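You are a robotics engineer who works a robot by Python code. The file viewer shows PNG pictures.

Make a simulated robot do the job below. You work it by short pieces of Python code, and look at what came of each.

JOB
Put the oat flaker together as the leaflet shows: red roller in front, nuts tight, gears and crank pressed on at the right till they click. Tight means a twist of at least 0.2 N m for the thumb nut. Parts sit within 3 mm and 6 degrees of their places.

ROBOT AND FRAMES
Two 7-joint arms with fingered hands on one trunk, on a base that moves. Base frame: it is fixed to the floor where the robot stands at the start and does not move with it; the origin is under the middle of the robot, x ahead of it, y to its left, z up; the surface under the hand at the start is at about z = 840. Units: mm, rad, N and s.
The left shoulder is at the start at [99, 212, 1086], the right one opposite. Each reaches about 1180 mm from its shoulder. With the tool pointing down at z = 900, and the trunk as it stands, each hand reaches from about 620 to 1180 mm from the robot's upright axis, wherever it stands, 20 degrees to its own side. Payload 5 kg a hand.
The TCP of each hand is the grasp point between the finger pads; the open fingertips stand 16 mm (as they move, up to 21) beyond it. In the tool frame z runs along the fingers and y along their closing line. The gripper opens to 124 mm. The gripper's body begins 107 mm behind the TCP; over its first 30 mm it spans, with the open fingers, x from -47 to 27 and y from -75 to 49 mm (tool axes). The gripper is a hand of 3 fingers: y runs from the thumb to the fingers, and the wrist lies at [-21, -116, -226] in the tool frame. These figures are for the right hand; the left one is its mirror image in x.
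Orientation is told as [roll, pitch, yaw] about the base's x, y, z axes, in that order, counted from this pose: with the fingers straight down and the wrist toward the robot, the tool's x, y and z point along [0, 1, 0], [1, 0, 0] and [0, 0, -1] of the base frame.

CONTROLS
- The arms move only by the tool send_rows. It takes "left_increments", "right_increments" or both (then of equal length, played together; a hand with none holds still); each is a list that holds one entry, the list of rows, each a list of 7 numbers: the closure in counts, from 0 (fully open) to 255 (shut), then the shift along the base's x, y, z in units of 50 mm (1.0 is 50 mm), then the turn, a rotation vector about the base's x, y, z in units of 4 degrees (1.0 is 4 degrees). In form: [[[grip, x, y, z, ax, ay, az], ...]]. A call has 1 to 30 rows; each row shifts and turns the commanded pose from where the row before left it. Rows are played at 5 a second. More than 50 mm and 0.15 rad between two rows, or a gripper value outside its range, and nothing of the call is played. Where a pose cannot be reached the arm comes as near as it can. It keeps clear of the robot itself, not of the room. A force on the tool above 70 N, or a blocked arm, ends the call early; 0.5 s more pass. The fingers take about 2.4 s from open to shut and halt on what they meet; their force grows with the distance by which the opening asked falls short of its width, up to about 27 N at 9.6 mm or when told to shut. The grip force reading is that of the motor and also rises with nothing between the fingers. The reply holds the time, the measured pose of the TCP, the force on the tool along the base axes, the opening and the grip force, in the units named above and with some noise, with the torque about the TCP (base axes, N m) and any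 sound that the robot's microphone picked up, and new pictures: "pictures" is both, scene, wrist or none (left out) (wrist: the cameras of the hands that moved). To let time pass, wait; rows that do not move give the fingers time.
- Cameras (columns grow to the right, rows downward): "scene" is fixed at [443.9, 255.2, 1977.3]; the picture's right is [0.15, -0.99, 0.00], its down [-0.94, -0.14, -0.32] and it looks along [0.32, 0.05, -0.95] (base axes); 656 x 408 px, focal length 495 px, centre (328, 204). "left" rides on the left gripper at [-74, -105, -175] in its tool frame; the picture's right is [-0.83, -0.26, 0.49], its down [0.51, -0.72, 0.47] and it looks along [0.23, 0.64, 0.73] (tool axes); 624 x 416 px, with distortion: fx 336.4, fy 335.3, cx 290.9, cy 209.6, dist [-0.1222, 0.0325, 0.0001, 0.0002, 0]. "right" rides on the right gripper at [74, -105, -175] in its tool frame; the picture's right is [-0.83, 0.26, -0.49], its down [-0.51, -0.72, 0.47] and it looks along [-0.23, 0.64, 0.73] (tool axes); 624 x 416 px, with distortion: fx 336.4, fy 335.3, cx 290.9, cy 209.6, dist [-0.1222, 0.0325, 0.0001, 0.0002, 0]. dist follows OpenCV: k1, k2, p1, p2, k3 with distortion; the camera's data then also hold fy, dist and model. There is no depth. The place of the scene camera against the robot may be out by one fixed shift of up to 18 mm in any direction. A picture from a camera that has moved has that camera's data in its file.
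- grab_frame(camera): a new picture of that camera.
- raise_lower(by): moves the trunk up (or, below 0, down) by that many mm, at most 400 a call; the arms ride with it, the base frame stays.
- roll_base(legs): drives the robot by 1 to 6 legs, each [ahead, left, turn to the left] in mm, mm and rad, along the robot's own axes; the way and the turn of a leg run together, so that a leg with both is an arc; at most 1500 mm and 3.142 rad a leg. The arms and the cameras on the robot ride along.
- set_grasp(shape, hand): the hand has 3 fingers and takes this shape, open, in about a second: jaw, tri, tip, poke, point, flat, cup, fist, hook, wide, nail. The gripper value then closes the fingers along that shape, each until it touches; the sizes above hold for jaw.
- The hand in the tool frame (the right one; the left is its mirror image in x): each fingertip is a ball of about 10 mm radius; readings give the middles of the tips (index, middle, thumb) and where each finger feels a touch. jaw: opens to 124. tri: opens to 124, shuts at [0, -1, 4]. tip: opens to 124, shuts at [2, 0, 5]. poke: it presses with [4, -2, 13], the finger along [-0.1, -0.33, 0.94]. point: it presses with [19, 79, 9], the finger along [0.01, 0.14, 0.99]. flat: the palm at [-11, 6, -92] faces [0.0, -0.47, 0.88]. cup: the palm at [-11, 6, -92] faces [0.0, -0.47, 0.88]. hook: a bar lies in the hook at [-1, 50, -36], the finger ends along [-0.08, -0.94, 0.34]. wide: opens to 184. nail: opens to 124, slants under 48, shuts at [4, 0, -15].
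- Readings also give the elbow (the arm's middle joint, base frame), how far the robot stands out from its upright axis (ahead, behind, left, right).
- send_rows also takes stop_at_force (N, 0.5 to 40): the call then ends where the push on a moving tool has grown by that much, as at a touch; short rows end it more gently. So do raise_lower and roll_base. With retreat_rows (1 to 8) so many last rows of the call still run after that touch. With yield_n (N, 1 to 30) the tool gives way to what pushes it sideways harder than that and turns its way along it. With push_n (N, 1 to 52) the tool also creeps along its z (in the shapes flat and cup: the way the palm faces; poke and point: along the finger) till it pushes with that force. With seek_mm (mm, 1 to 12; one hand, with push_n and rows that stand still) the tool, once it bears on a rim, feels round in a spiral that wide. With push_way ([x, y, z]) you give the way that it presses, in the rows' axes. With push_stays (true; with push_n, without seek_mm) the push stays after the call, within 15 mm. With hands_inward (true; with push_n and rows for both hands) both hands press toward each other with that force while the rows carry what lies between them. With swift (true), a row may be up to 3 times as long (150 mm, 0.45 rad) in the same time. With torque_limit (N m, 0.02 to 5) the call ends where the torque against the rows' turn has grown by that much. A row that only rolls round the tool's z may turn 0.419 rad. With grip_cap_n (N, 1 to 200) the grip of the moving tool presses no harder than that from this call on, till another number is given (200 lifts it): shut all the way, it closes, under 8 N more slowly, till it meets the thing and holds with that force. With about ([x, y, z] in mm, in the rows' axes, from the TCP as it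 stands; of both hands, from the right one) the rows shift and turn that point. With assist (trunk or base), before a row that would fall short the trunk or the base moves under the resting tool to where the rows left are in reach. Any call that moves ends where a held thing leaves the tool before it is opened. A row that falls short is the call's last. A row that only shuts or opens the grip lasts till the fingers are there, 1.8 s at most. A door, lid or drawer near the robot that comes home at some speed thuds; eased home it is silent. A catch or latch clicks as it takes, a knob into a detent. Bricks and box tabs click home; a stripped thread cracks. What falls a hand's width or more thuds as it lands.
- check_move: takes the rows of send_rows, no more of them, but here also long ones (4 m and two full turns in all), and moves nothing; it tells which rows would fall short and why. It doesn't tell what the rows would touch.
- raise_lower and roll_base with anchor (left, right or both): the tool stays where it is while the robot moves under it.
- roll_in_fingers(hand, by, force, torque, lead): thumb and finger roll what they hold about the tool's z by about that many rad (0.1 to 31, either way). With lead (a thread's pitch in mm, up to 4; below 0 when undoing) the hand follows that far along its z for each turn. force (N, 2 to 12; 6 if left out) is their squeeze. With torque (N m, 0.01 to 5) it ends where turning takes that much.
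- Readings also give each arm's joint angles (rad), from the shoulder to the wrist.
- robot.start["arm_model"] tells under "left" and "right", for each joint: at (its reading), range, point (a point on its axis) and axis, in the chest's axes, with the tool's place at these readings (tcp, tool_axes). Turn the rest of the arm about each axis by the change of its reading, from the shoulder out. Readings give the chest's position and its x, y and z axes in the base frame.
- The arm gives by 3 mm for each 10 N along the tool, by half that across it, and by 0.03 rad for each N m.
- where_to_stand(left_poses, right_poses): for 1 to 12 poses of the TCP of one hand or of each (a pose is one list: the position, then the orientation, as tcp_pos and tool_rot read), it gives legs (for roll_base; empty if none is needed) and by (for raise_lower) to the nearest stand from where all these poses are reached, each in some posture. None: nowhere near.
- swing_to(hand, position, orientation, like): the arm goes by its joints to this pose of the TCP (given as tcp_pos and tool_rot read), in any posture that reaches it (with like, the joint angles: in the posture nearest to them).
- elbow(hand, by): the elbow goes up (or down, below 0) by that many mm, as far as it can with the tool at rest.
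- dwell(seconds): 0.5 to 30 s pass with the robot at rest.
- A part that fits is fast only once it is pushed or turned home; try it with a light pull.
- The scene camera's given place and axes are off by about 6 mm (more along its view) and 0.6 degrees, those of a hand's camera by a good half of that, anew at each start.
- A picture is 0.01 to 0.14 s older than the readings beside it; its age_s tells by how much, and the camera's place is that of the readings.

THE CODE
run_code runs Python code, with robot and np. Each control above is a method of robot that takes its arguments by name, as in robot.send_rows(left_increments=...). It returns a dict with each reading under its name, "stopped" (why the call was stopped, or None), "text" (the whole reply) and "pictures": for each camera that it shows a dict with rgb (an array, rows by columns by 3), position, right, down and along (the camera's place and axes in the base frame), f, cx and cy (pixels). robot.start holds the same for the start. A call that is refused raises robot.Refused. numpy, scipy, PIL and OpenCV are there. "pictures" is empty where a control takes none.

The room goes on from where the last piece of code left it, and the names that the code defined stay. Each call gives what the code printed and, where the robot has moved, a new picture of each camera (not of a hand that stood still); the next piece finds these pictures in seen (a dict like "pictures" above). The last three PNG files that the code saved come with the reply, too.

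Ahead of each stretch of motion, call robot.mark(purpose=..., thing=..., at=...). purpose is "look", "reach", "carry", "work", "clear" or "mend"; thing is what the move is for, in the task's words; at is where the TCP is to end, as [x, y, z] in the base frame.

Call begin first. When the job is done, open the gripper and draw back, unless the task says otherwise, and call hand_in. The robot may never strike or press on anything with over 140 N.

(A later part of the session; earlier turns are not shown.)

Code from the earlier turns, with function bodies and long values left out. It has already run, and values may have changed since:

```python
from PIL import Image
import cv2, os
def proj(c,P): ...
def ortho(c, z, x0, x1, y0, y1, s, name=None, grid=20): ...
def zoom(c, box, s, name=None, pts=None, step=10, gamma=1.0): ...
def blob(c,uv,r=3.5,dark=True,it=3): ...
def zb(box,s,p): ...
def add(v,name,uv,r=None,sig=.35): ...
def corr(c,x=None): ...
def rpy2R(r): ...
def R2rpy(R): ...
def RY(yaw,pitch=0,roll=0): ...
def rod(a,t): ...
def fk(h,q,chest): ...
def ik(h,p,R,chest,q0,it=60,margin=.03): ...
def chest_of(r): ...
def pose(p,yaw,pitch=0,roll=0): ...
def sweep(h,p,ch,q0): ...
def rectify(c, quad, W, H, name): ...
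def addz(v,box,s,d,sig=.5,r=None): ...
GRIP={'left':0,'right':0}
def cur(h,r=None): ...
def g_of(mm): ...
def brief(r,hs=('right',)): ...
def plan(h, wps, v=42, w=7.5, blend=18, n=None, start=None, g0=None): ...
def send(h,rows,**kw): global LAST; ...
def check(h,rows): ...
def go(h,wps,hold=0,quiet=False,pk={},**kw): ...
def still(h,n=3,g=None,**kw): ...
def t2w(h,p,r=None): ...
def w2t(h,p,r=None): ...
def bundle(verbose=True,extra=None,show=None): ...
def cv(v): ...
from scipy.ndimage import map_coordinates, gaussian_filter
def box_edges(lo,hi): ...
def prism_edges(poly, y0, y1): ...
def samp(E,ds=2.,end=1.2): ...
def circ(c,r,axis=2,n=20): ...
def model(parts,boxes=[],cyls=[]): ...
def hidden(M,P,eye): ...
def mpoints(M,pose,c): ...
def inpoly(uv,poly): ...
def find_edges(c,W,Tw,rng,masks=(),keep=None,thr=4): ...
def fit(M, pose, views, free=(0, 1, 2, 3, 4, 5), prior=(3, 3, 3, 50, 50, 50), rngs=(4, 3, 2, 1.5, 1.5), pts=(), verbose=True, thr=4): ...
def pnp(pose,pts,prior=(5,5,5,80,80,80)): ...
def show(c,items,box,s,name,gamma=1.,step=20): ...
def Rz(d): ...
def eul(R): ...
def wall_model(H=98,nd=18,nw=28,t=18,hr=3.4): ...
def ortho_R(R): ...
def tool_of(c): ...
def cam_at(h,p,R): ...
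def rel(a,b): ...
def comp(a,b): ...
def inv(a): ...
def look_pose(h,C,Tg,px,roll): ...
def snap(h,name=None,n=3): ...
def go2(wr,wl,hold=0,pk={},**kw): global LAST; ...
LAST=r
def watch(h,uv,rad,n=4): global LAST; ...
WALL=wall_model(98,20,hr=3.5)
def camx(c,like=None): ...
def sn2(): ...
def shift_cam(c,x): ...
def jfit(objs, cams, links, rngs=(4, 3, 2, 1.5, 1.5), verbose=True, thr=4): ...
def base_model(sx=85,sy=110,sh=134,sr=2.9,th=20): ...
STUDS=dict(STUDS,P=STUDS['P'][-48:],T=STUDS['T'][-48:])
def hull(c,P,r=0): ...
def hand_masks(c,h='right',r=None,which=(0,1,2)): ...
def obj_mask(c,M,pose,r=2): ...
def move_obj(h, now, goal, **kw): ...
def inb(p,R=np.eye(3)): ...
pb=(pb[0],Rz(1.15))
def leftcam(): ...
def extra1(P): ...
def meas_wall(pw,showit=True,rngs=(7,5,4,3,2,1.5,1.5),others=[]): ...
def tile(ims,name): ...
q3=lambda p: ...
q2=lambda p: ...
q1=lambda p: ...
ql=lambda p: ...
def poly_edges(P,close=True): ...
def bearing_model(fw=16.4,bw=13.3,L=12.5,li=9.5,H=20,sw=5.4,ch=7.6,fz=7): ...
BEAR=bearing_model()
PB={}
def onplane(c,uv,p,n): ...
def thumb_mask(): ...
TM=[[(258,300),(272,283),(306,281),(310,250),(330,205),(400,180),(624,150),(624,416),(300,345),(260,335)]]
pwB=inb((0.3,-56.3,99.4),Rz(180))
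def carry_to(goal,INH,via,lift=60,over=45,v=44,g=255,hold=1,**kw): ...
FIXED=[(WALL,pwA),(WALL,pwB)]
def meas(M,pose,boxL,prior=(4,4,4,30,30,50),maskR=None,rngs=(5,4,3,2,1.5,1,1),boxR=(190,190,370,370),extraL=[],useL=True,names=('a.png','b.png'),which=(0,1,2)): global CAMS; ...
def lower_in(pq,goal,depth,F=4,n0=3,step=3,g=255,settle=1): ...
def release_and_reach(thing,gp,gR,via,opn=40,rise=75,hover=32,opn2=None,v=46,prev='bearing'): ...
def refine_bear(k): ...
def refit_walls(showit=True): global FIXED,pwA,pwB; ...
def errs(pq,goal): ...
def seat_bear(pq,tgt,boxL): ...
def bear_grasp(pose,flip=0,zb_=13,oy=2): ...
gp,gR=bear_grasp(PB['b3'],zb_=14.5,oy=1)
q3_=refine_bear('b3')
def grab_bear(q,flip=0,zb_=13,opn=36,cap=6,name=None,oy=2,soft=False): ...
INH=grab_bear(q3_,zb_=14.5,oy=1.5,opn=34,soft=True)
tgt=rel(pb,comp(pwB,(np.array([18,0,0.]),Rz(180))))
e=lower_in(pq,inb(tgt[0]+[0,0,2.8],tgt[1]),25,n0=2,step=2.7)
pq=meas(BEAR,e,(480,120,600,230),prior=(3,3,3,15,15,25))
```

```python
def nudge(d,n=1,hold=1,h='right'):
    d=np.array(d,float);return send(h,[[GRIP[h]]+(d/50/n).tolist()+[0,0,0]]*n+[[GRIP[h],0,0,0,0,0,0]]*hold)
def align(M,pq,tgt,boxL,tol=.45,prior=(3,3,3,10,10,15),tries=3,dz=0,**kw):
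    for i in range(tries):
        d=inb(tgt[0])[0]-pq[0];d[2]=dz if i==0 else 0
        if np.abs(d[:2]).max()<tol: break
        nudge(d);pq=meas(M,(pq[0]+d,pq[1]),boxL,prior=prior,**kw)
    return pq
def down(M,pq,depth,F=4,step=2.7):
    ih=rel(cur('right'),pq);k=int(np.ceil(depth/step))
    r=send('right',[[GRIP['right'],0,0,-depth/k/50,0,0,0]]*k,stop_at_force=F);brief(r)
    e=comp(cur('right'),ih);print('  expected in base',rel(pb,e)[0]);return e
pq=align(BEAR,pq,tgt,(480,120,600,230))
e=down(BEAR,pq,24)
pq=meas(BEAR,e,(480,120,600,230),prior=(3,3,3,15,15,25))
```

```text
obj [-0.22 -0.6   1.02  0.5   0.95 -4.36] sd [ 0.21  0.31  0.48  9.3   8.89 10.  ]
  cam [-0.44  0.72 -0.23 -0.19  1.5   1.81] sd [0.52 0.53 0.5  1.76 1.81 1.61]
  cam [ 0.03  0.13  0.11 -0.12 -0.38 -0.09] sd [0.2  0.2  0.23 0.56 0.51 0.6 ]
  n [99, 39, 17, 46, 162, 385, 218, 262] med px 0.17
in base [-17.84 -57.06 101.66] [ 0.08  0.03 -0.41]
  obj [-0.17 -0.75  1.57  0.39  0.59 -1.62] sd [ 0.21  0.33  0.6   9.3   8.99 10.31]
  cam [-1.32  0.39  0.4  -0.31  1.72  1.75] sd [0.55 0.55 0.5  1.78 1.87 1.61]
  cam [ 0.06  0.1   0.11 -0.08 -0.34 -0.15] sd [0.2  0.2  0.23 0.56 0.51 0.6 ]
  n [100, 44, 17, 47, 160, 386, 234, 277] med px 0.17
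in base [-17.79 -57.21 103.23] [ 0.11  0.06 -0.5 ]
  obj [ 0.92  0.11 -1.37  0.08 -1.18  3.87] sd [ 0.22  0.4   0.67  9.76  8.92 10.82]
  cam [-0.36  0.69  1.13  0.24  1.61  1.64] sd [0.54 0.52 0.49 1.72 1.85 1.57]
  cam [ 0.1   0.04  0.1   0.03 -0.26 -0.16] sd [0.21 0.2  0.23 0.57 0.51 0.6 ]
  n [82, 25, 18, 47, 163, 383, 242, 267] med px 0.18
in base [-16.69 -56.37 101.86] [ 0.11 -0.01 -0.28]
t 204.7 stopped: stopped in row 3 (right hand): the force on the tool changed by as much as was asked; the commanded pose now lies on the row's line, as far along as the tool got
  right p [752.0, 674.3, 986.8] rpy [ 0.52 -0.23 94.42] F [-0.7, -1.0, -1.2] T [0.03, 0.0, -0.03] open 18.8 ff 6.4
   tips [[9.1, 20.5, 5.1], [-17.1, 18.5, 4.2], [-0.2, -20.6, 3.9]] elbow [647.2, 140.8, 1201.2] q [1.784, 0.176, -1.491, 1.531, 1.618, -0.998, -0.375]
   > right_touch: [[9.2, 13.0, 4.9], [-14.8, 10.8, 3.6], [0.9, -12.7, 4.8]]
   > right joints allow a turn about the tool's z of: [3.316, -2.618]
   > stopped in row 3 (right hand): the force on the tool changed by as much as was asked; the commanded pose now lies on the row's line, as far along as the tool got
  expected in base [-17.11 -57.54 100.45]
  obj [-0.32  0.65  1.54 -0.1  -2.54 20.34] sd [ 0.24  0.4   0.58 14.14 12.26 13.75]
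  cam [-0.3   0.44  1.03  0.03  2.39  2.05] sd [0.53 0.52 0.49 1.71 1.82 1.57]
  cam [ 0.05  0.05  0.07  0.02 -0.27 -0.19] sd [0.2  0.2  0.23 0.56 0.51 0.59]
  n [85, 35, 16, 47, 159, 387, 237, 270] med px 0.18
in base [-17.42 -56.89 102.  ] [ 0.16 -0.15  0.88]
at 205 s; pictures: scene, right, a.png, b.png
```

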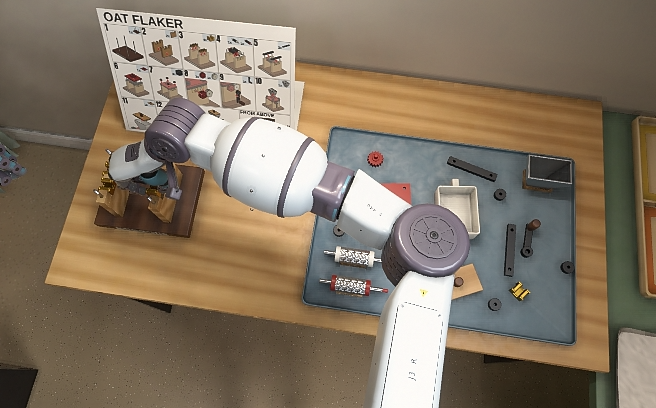

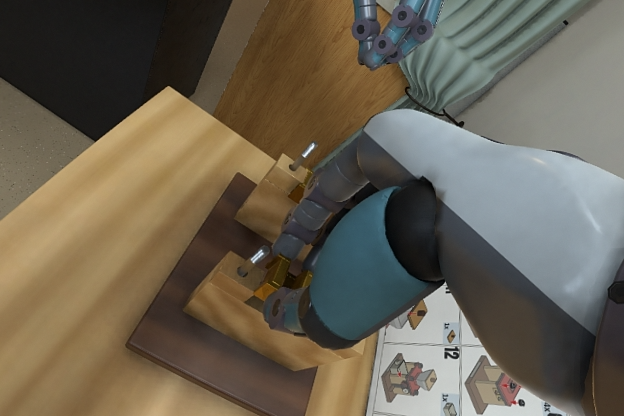

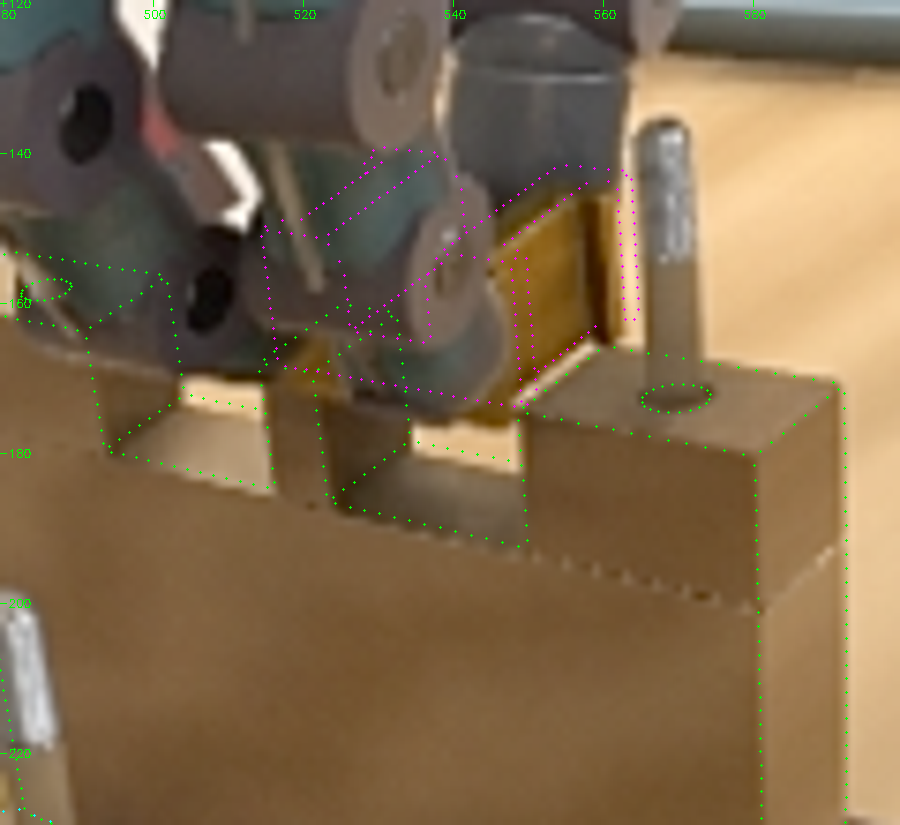

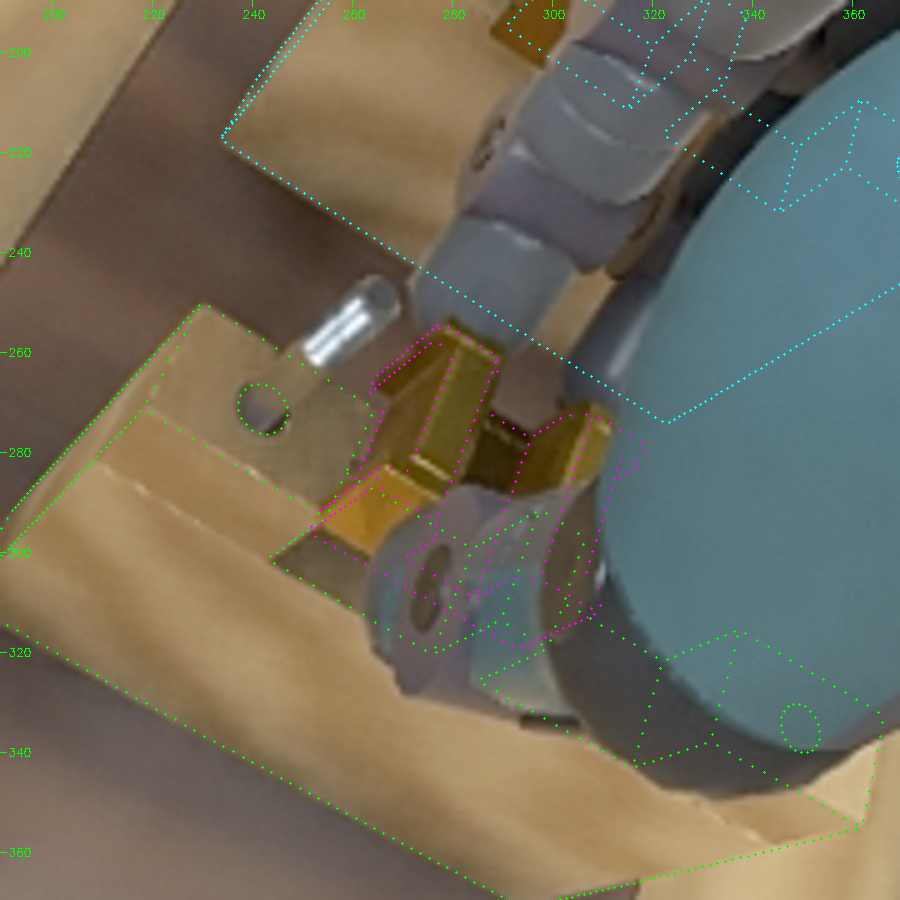

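```python
def hand_masks(c,h='right',r=None,which=(0,1,2)):
    r=r or LAST;M=[]
    for i in which:
        t=np.array(r[h+'_fingertips'][i]);s=1 if i<2 else -1
        if i<2: K=np.array([t+[0,1,0],t+[0,10,-16],t+[0,18,-43],[t[0],30,-92]]);rr=[10.5,13,15,15]
        else: K=np.array([t,t+[0,-12,-25],t+[0,-20,-57],[t[0],-50,-100]]);rr=[10.5,14,16,24]
        for k in range(3): M.append(hull(c,t2w(h,K[k:k+2],r),rr[k:k+2]))
    return M
b=CAMS[1];a=CAMS[0]
pts=[(b,(-16.4,12.5,0),zb((480,120),7.5,(511,424))),(b,(-16.4,-12.5,0),zb((480,120),7.5,(621,343))),(b,(-16.4,-12.5,20),zb((480,120),7.5,(618,194))),
     (a,(-16.4,-12.5,0),zb((190,190),5,(318,510))),(a,(-16.4,12.5,20),zb((190,190),5,(450,318))),(a,(-16.4,-12.5,20),zb((190,190),5,(386,466)))]
q=pnp(pq,pts,prior=(5,5,5,15,15,15));print(rel(pb,q)[0])
pq=meas(BEAR,q,(480,120,600,230),prior=(3,3,3,15,15,25),rngs=(2,1.5,1,1),which=(0,1))
im=zoom(CAMS[1],(480,120,600,230),7.5)
for m in hand_masks(CAMS[1]): cv2.polylines(im,[((m-[480,120]+.5)*7.5).astype(np.int32)],True,(255,255,0),1)
Image.fromarray(im).save('c.png')
```

```text
pnp [ 0.22  3.19 -1.45  8.15 15.14 -8.3 ] res [-1.   0.5  0.3 -0.8 -0.7 -0.2 -0.6  1.  -0.  -1.7 -0.6  0.6]
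[-17.14 -53.71 100.54]
  obj [  0.11  -0.6    0.02  -5.87   1.97 -10.64] sd [ 0.22  0.32  0.36 13.49 11.67 12.08]
  cam [0.1  0.32 0.69 0.21 1.89 2.02] sd [0.51 0.52 0.52 1.72 1.79 1.6 ]
  cam [ 0.09  0.08  0.08 -0.03 -0.23 -0.06] sd [0.2  0.2  0.23 0.56 0.51 0.59]
  n [100, 75, 13, 55, 170, 385, 240, 293] med px 0.18
in base [-17.04 -54.31 100.56] [ 0.32  0.82 -0.2 ]
at 208 s; pictures: a.png, b.png, c.png
```

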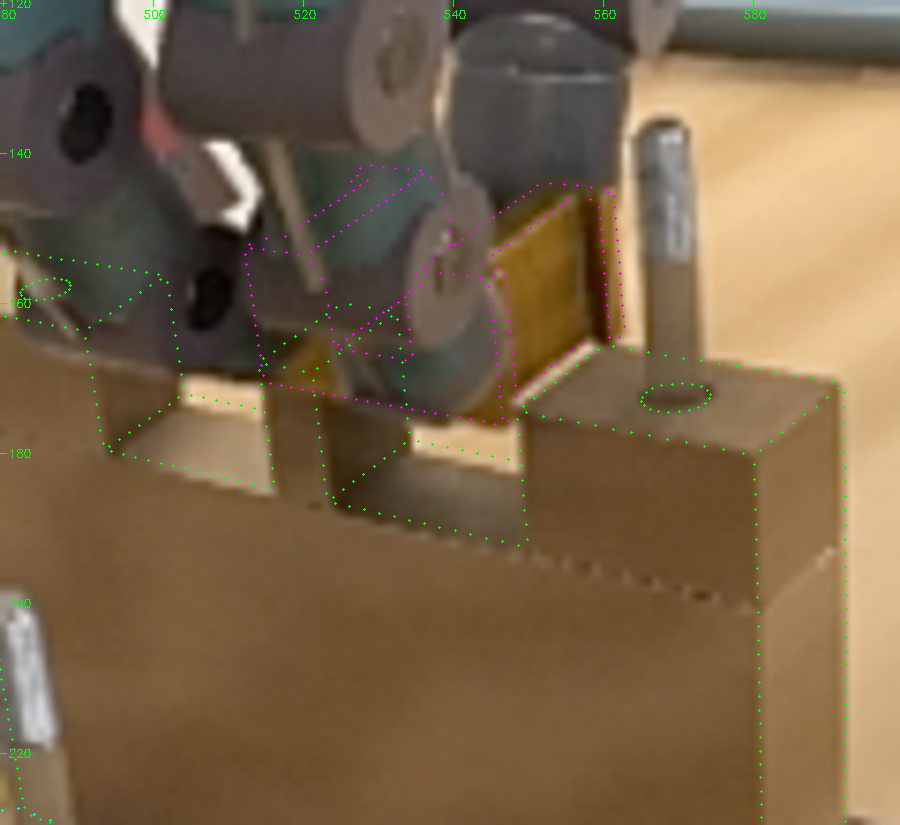

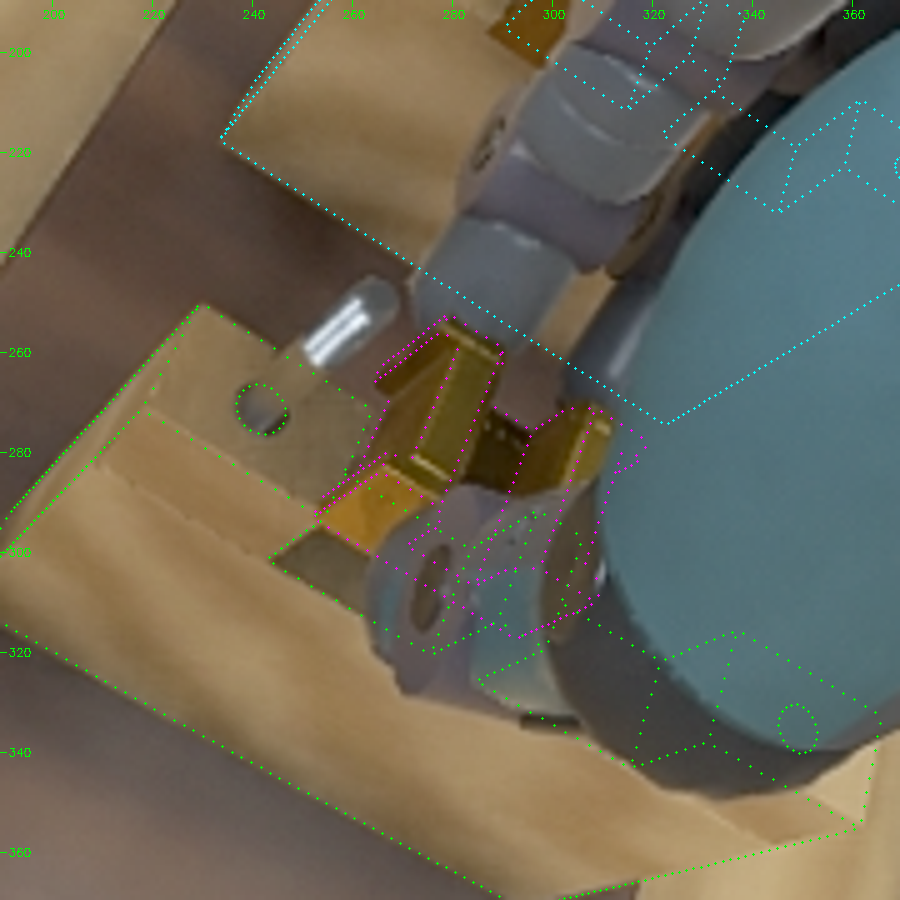

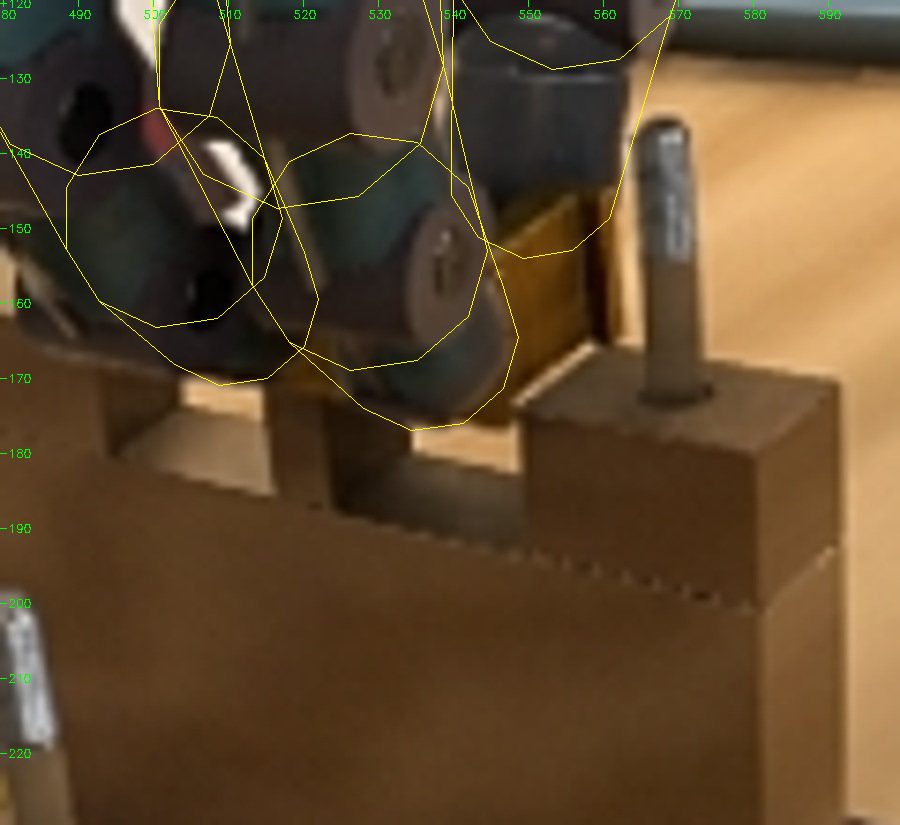

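```python
def coarse(M,pose,views,rg=(4,4,4),step=.5,verbose=True):
    ax=[np.arange(-r,r+.01,step) for r in rg];G=np.stack(np.meshgrid(*ax,indexing='ij'),-1).reshape(-1,3);S=np.zeros(len(G));p,R=pose
    for c,masks in views:
        P,Tn=mpoints(M,pose,c);W=p+P@R.T;uv=proj(c,W);t=proj(c,W+.5*Tn@R.T)-uv;L=np.linalg.norm(t,axis=1);t/=L[:,None]+1e-9;n=np.c_[-t[:,1],t[:,0]]
        ok=(L>.05)&(uv[:,0]>3)&(uv[:,0]<620)&(uv[:,1]>3)&(uv[:,1]<412)
        for m in masks: ok&=~inpoly(uv,m)
        if ok.sum()<5: continue
        W,uv,n=W[ok],uv[ok],n[ok];J=np.stack([proj(c,W+e)-uv for e in np.eye(3)],-1)
        img=255*(c['rgb']/255.)**.7;gx=gaussian_filter(img,(.6,.6,0),order=(0,1,0));gy=gaussian_filter(img,(.6,.6,0),order=(1,0,0))
        s=np.arange(-16,16.01,.25);q=uv[:,None]+n[:,None]*s[None,:,None]
        g=np.sqrt(sum((map_coordinates(gx[...,k],[q[...,1],q[...,0]],order=1)*n[:,:1]+map_coordinates(gy[...,k],[q[...,1],q[...,0]],order=1)*n[:,1:])**2 for k in range(3))/3)
        g=g/(g+10);off=np.einsum('pi,pik,gk->pg',n,J,G);idx=np.clip(np.round((off+16)*4).astype(int),0,len(s)-1)
        S+=np.take_along_axis(g,idx,1).sum(0)
    S=S*np.exp(-.01*((G/np.maximum(rg,1e-3))**2).sum(1));i=S.argmax();far=np.linalg.norm(G-G[i],axis=1)>1.8
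    if verbose: print('  coarse',G[i],'score',S[i].round(1),'next',S[far].max().round(1),G[far][S[far].argmax()])
    return p+G[i],R
def meas(M,pose,boxL,prior=(3,3,3,20,20,30),maskR=None,rngs=(2.5,2,1.5,1,1),boxR=(190,190,370,370),extraL=[],useL=True,names=('a.png','b.png'),which=(0,1),rg=(4,4,4),verbose=False):
    global CAMS
    a=corr(snap('right',None,1));b=leftcam();maskR=TM if maskR is None else maskR
    objs=[(M,pose,list(prior)),(STUDS,pb,[0]*6)]+[(m,p,[0]*6) for m,p in FIXED]
    def occ(c,i):
        d=lambda p:np.linalg.norm(p[0][:2]-c['position'][:2])
        return [obj_mask(c,m,p,1.5) for m,p in FIXED if m is WALL and (i==1 or d(p)<d(objs[i][1])-30)]
    L0_=[(0,0,maskR)]+([(0,1,hand_masks(b,which=which)+occ(b,0)+extraL)] if useL else []);L=[]
    for i in range(1,len(objs)):
        L+=[(i,0,maskR+hand_masks(a,which=(0,1))+[obj_mask(a,M,pose,4)]+occ(a,i)),(i,1,hand_masks(b)+[obj_mask(b,M,pose,3)]+occ(b,i)+extraL)]
    cp=[(a,[1.5,1.5,1.5,3,3,3]),(b,[.3,.3,.3,.7,.7,.7])]
    O,C=jfit([(M,pose,[0]*6)]+objs[1:],cp,L,rngs=(5,3,2,1.5),verbose=False)
    objs[0]=(M,coarse(M,pose,[(C[l[1]],l[2]) for l in L0_],rg),list(prior))
    O,C=jfit(objs,[(C[0],[1,1,1,2.5,2.5,2.5]),(C[1],[.2,.2,.2,.5,.5,.5])],L0_+L,rngs=rngs,verbose=verbose)
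    q=rel(pb,O[0]);print('in base',q[0],eul(q[1]))
    it=[(M,O[0])]+FIXED
    for c,box,nm in ((C[1],boxL,names[0]),(C[0],boxR,names[1])): show(c,it,box,min(10,760/(box[2]-box[0])),nm,.7)
    CAMS=C
    return O[0]
q=meas(BEAR,inb((-17.4,-56.9,102)),(480,120,600,230))
d=inb(tgt[0])[0]-q[0];d[2]=0;print(d)
nudge(d*.85);pq=meas(BEAR,(q[0]+d,q[1]),(480,120,600,230))
```

```text
coarse [ 0.5  2.  -1. ] score 107.3 next 104.0 [ 0.5  3.  -2.5]
in base [-16.97 -54.46 100.47] [-0.59  0.32 -0.37]
[-0.6  -2.01  0.  ]
  coarse [0.5 0.5 0. ] score 115.1 next 111.3 [ 0.  -1.   1.5]
in base [-17.04 -55.99 100.21] [-0.98  0.45 -0.5 ]
at 213 s; pictures: scene, a.png, b.png
```

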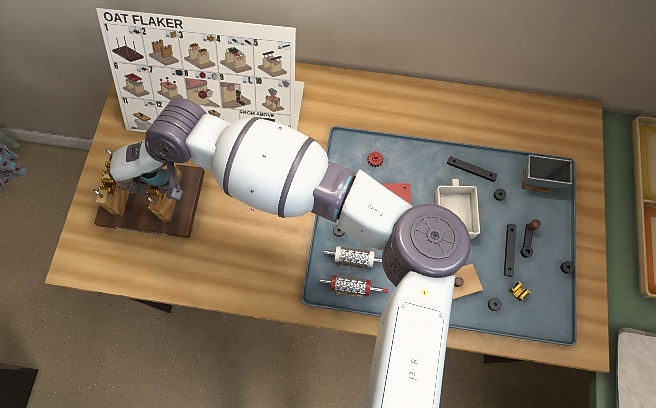

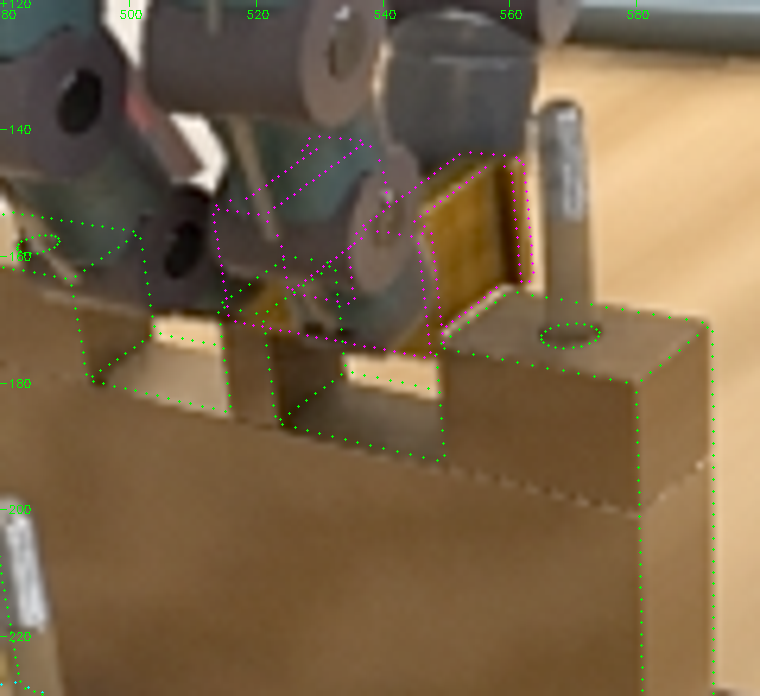

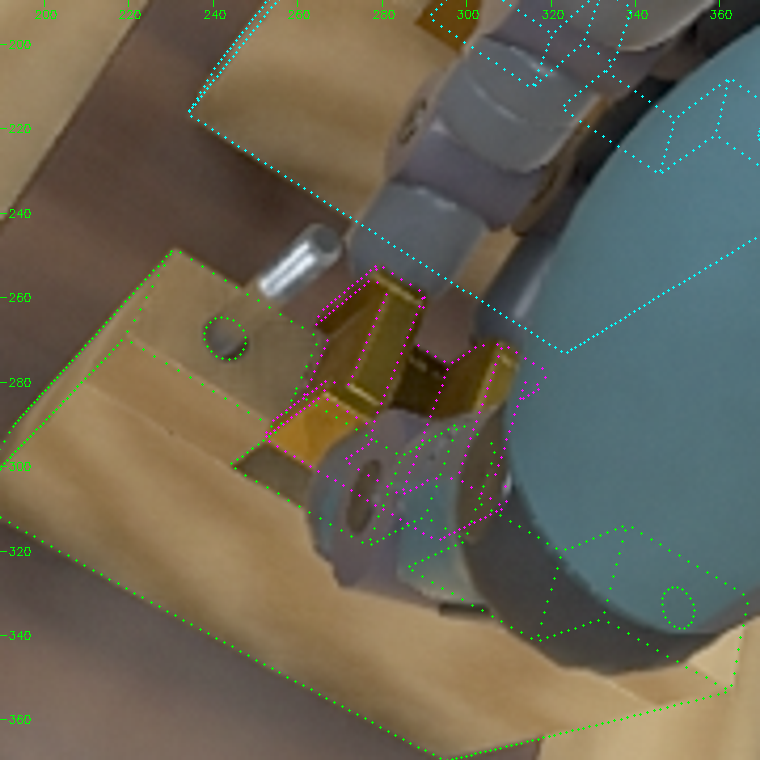

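```python
ih=rel(cur('right'),pq)
rows=[[255,-.55/50,-.35/50,0,0,0,0],[255,0,0,0,0,0,0]]+[[255,0,0,-2.6/50,0,0,0]]*9
r=send('right',rows,stop_at_force=4);brief(r)
pq=meas(BEAR,comp(cur('right'),ih),(480,120,600,230))
```

```text
t 218.2 stopped: stopped in row 11 (right hand): the force on the tool changed by as much as was asked; the commanded pose now lies on the row's line, as far along as the tool got
  right p [751.6, 672.5, 964.9] rpy [ 0.52 -0.23 94.42] F [0.5, 0.1, 0.3] T [0.02, 0.03, 0.01] open 18.8 ff 5.5
   tips [[9.1, 20.5, 5.1], [-17.1, 18.5, 4.2], [-0.2, -20.6, 3.9]] elbow [644.7, 137.0, 1187.1] q [1.754, 0.182, -1.497, 1.527, 1.597, -0.984, -0.386]
   > right_touch: [[9.0, 13.7, 4.8], [-15.0, 11.3, 4.3], [1.5, -12.9, 4.0]]
   > right joints allow a turn about the tool's z of: [3.142, -2.618]
   > stopped in row 11 (right hand): the force on the tool changed by as much as was asked; the commanded pose now lies on the row's line, as far along as the tool got
  coarse [0.5 1.5 0.5] score 80.5 next 75.1 [0.5 0.5 2. ]
in base [-17.73 -56.94  79.52] [-1.28  0.14 -0.  ]
at 219 s; pictures: scene, right, a.png, b.png
```

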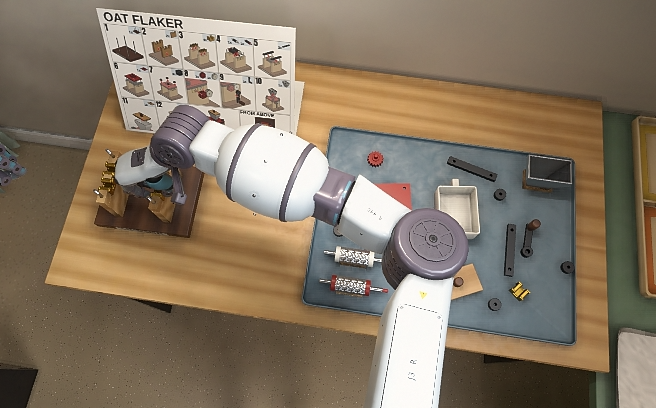

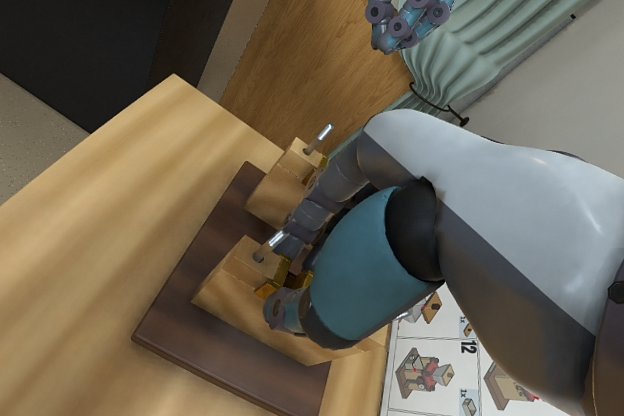

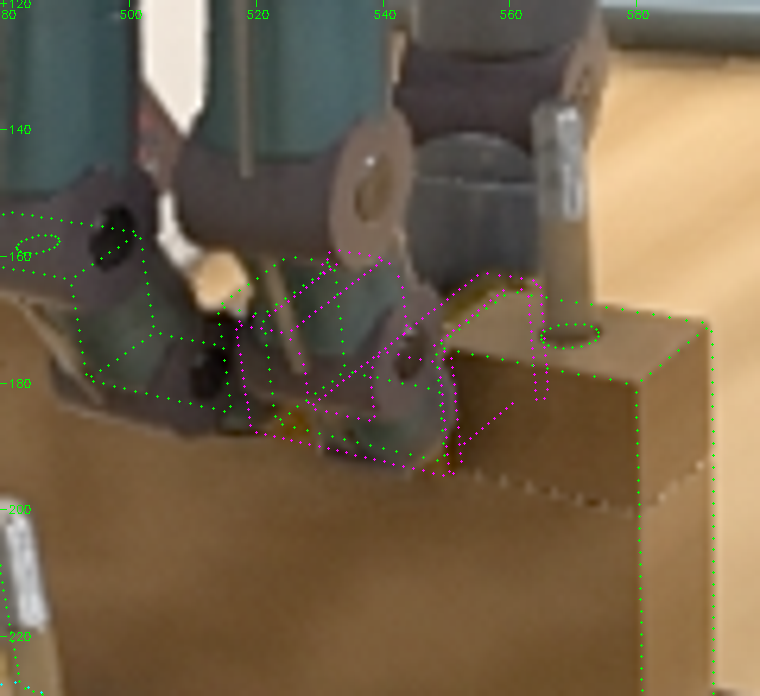

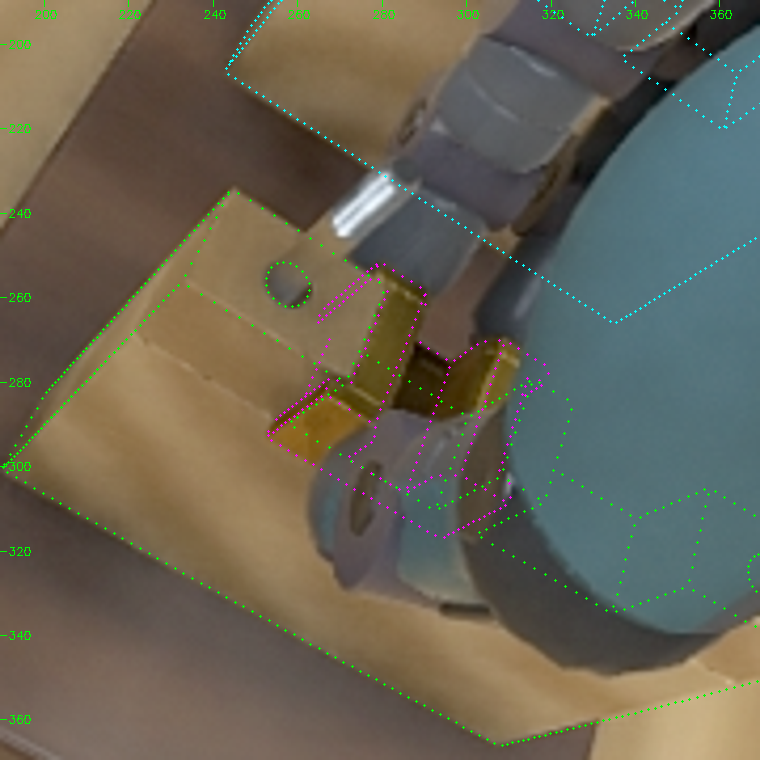

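```python
gp,gR=bear_grasp(PB['b4'],oy=1)
r=release_and_reach('fourth bearing',gp,gR,[((750,500,1030),RY(98))],opn=38,opn2=36,hover=30)
q4_=refine_bear('b4');refit_walls()
R14=snap('right','R14',2)
```

```text
released 34.9 [0.0, 0.4, -0.4] None
t 226.1 stopped: None
  right p [677.8, -130.2, 895.5] rpy [ -0.17  -0.23 139.63] F [0.1, 0.0, -0.8] T [0.02, -0.03, 0.0] open 36.9 ff 0.1
   tips [[9.4, 28.1, 3.6], [-15.7, 26.7, 5.3], [-1.0, -29.6, 3.6]] elbow [351.4, -246.3, 1212.5] q [1.541, 1.236, -1.353, 1.464, 1.967, -1.768, -2.22]
   > right joints allow a turn about the tool's z of: [4.887, -1.047]
fit dx [-0.34  0.86  0.    0.    0.   12.09] sd [0.08 0.09 5.42] n [157] med px 0.235
[ 677.54 -129.47  848.  ] [ 0.    0.   50.31]
wall [-0.74 56.05 99.37] [ -0.15  -0.1  179.74]
wall [  0.43 -56.67  99.46] [ -0.06  -0.06 179.77]
at 229 s; pictures: scene, right, a.png, b.png
```

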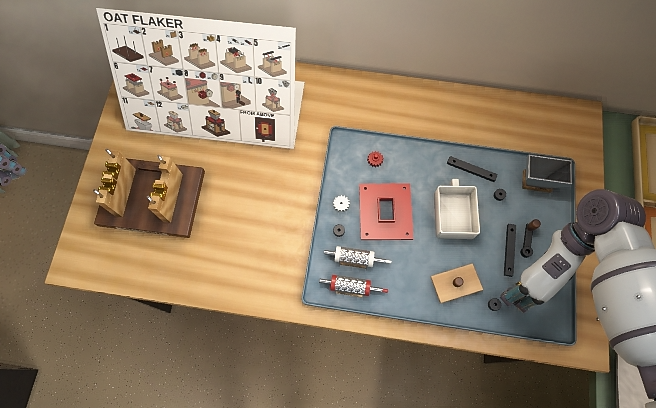

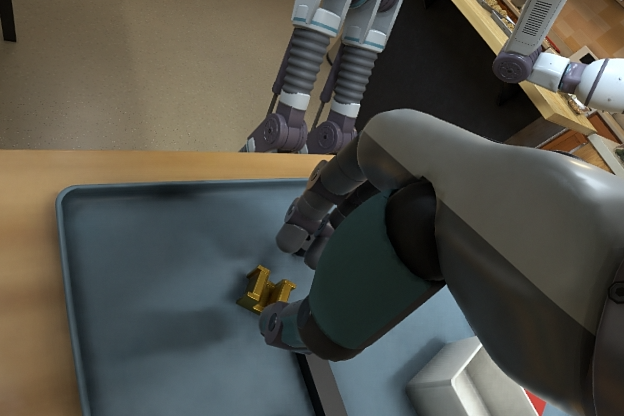

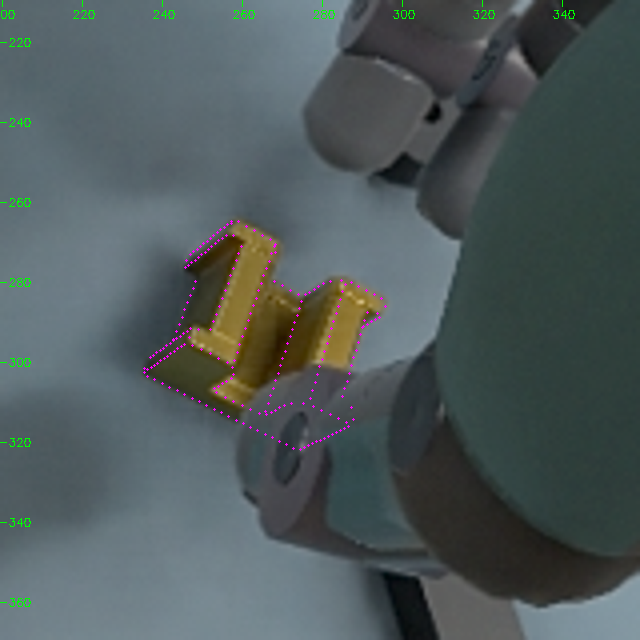

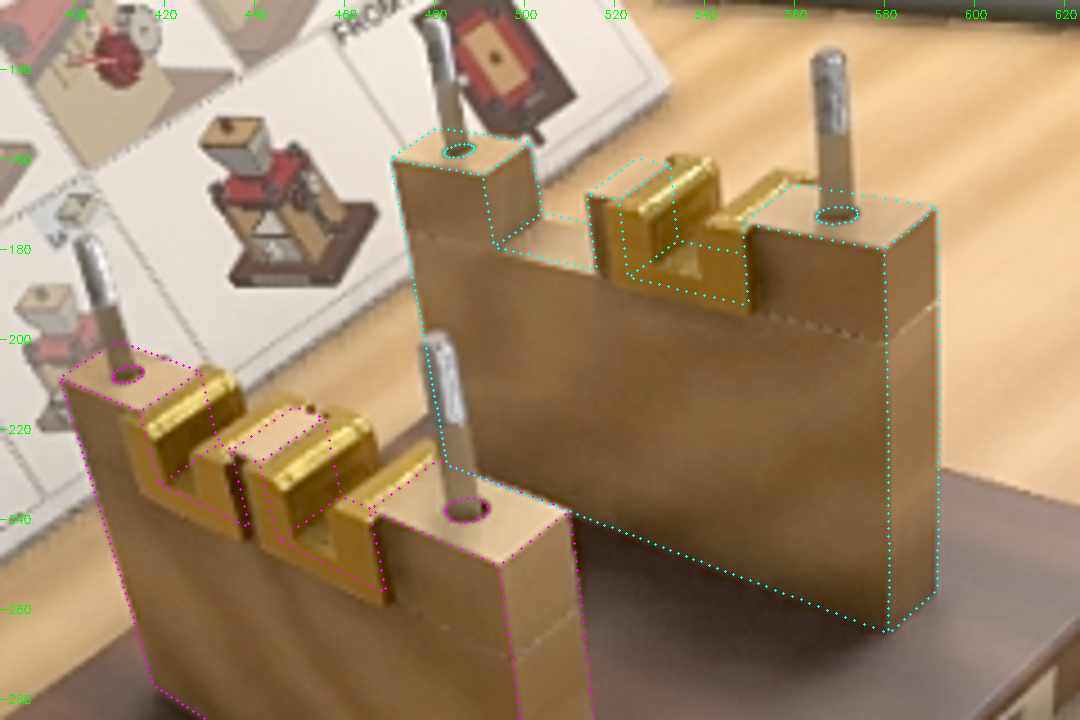

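```python
INH=grab_bear(q4_,zb_=14,oy=1.2,opn=35)
assert 14<LAST['right_opening']<26
tgt=rel(pb,comp(pwB,(np.array([-18,0,0.]),Rz(180))));print(tgt[0],eul(tgt[1]))
robot.mark(purpose='carry',thing='fourth bearing into the right rear notch',at=(comp(inb(tgt[0]-[0,0,20]),inv(INH))[0]).tolist())
r=carry_to(inb(tgt[0]+[0,0,7],tgt[1]),INH,[((770,480,1025),RY(98))],lift=80,over=42)
pq=meas(BEAR,comp(cur('right'),INH),(450,105,570,215))
```

```text
down [674.8, -130.8, 868.6] [0.3, 0.5, 0.0] None
t 233.7 stopped: None
  right p [675.1, -130.9, 869.1] rpy [  0.17   0.34 140.03] F [1.0, 1.1, -0.7] T [0.01, 0.01, -0.02] open 18.1 ff 5.9
   tips [[9.1, 19.9, 4.7], [-15.1, 19.4, 6.1], [-0.2, -20.9, 3.7]] elbow [350.6, -248.5, 1202.7] q [1.504, 1.223, -1.358, 1.456, 1.943, -1.733, -2.241]
   > left_mean force: [0.0, 0.06, 0.01]
   > right_mean force: [0.1, 0.06, 0.07]
   > right_touch: [[10.3, 13.1, 4.2], [-15.8, 10.3, 5.5], [-0.4, -13.0, 3.9]]
   > right joints allow a turn about the tool's z of: [1.92, -1.047]
fit dx [ -1.11   0.05   0.     0.     0.   -66.88] sd [0.12 0.15 7.17] n [102] med px 0.18
[ 676.43 -129.41  848.  ] [ 0.    0.   46.48] in hand [-2.06  0.06 21.09]
[ 18.43 -56.74  99.44] [ 0.06  0.06 -0.23]
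t 239.7 stopped: None
  right p [786.5, 670.9, 991.5] rpy [ 0.23  0.06 94.71] F [0.2, 0.4, -1.3] T [0.02, -0.03, 0.01] open 17.9 ff 5.8
   tips [[9.1, 20.6, 5.4], [-15.0, 19.0, 5.1], [-0.2, -20.9, 3.7]] elbow [648.3, 147.5, 1198.3] q [1.78, 0.157, -1.456, 1.435, 1.653, -1.04, -0.468]
   > right_touch: [[10.3, 13.8, 5.0], [-15.1, 11.3, 5.4], [1.5, -13.2, 4.1]]
   > right joints allow a turn about the tool's z of: [3.491, -2.443]
  coarse [ 1.5 -1.5 -1. ] score 117.9 next 114.6 [ 1. -2.  1.]
in base [ 17.94 -60.19 105.02] [-0.13 -0.1  -0.9 ]
at 240 s; pictures: scene, right, c.png, a.png, b.png
```

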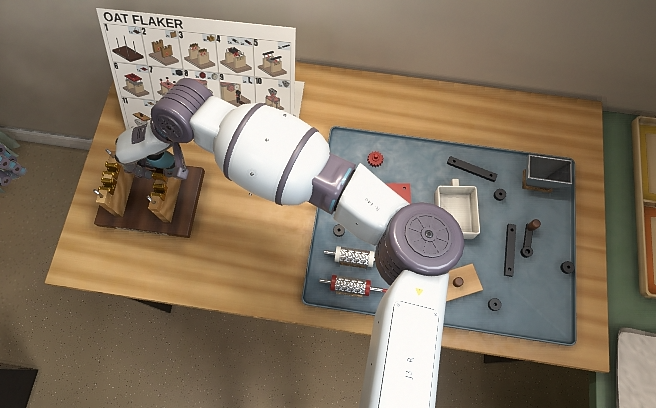

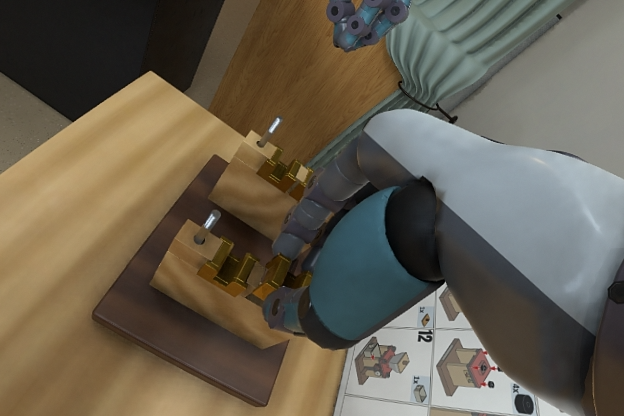

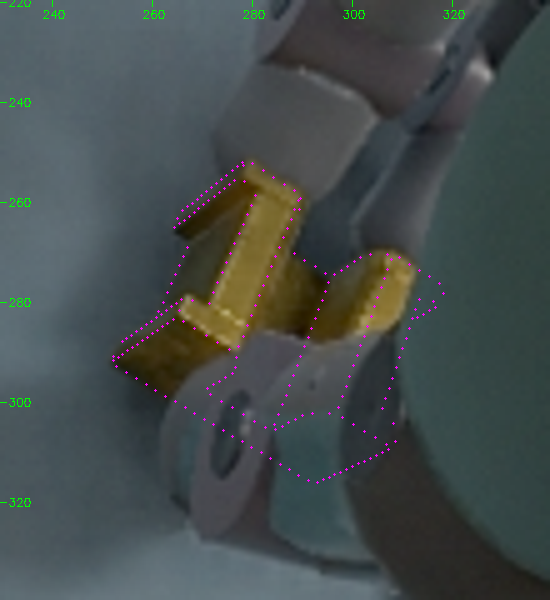

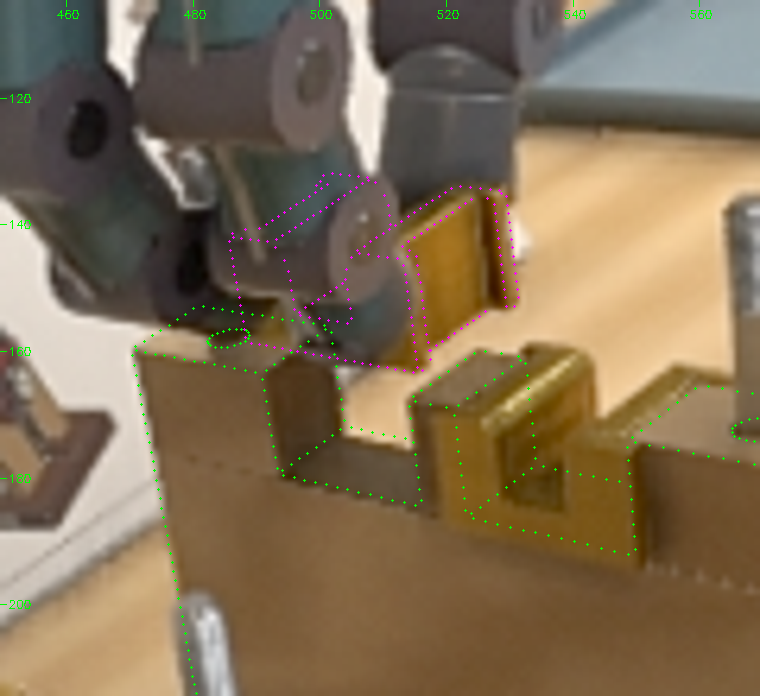

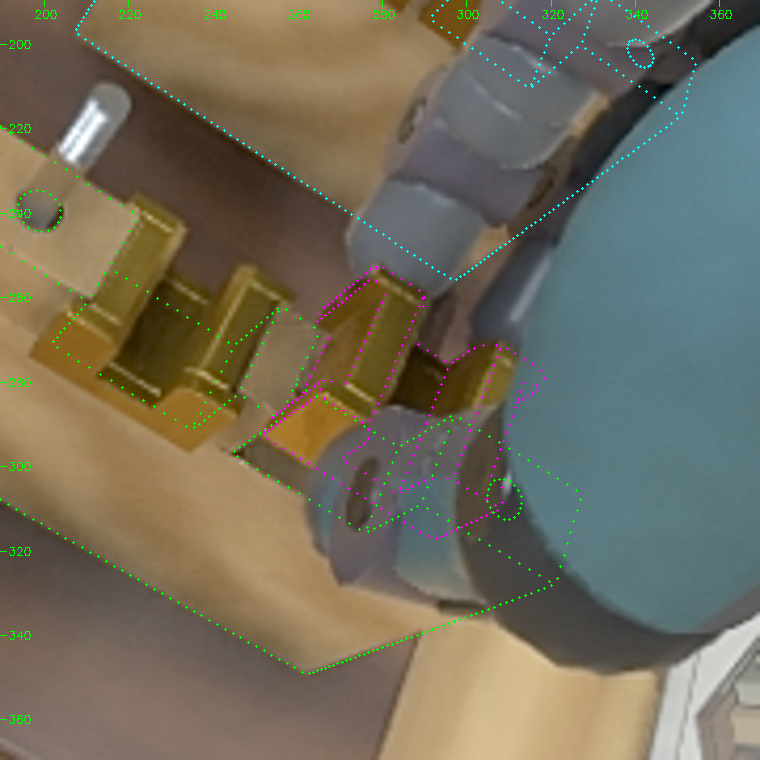

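```python
d=inb(tgt[0]+[0,0,2.5])[0]-pq[0];print(d)
nudge(d,n=2);pq=meas(BEAR,(pq[0]+d,pq[1]),(450,105,570,215),rg=(3,3,3))
```

```text
[ 0.42  3.46 -3.08]
  coarse [-1.5  1.   1. ] score 112.7 next 109.5 [-1.   2.  -0.5]
in base [ 17.42 -55.29 102.37] [-0.34 -0.15 -1.29]
at 244 s; pictures: scene, right, a.png, b.png
```

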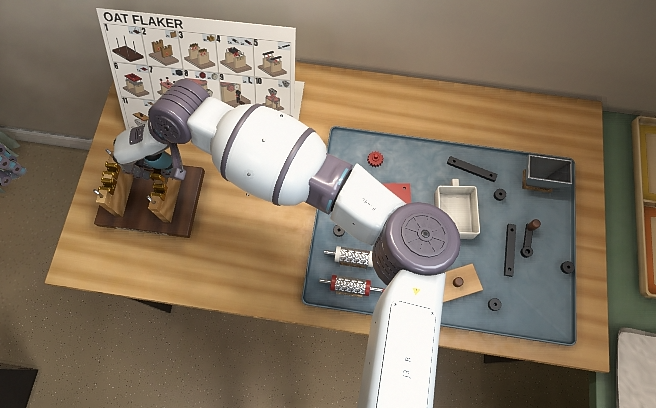

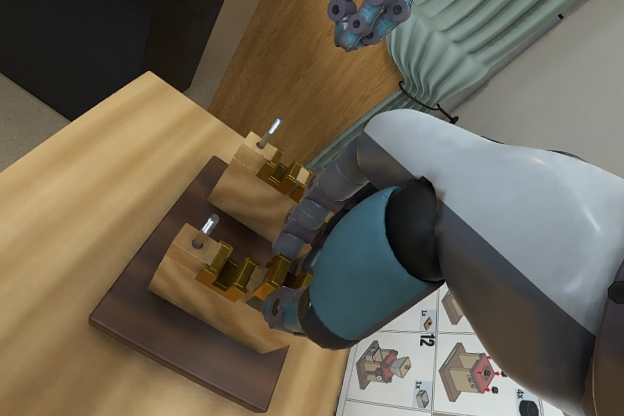

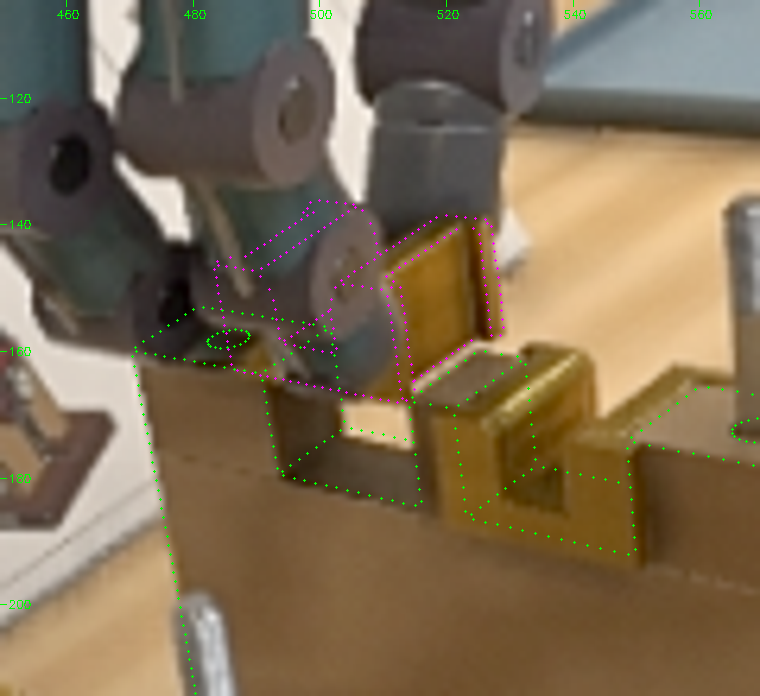

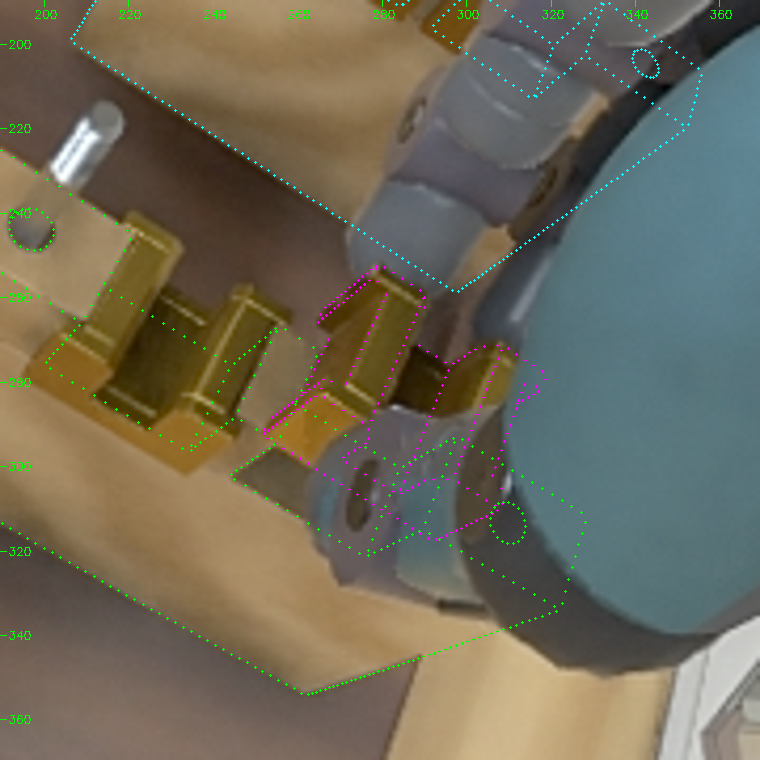

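```python
d=inb(tgt[0])[0]-pq[0];d[2]=-.5;d[:2]*=.9
nudge(d);pq=meas(BEAR,(pq[0]+d,pq[1]),(450,105,570,215),rg=(2.5,2.5,2.5))
d=inb(tgt[0])[0]-pq[0];print(d)
if np.abs(d[:2]).max()<.9:
    ih=rel(cur('right'),pq)
    rows=[[255,d[0]*.8/50,d[1]*.8/50,-.3/50,0,0,0]]+[[255,0,0,-2.6/50,0,0,0]]*10
    r=send('right',rows,stop_at_force=4);brief(r)
    pq=meas(BEAR,comp(cur('right'),ih),(450,115,570,225))
```

```text
coarse [ 1.  -0.5 -0.5] score 122.2 next 115.5 [ 1.5  0.5 -2. ]
in base [ 19.79 -56.73 100.73] [-0.41 -0.43 -0.37]
[-1.37 -0.03 -1.3 ]
at 247 s; pictures: scene, a.png, b.png
```

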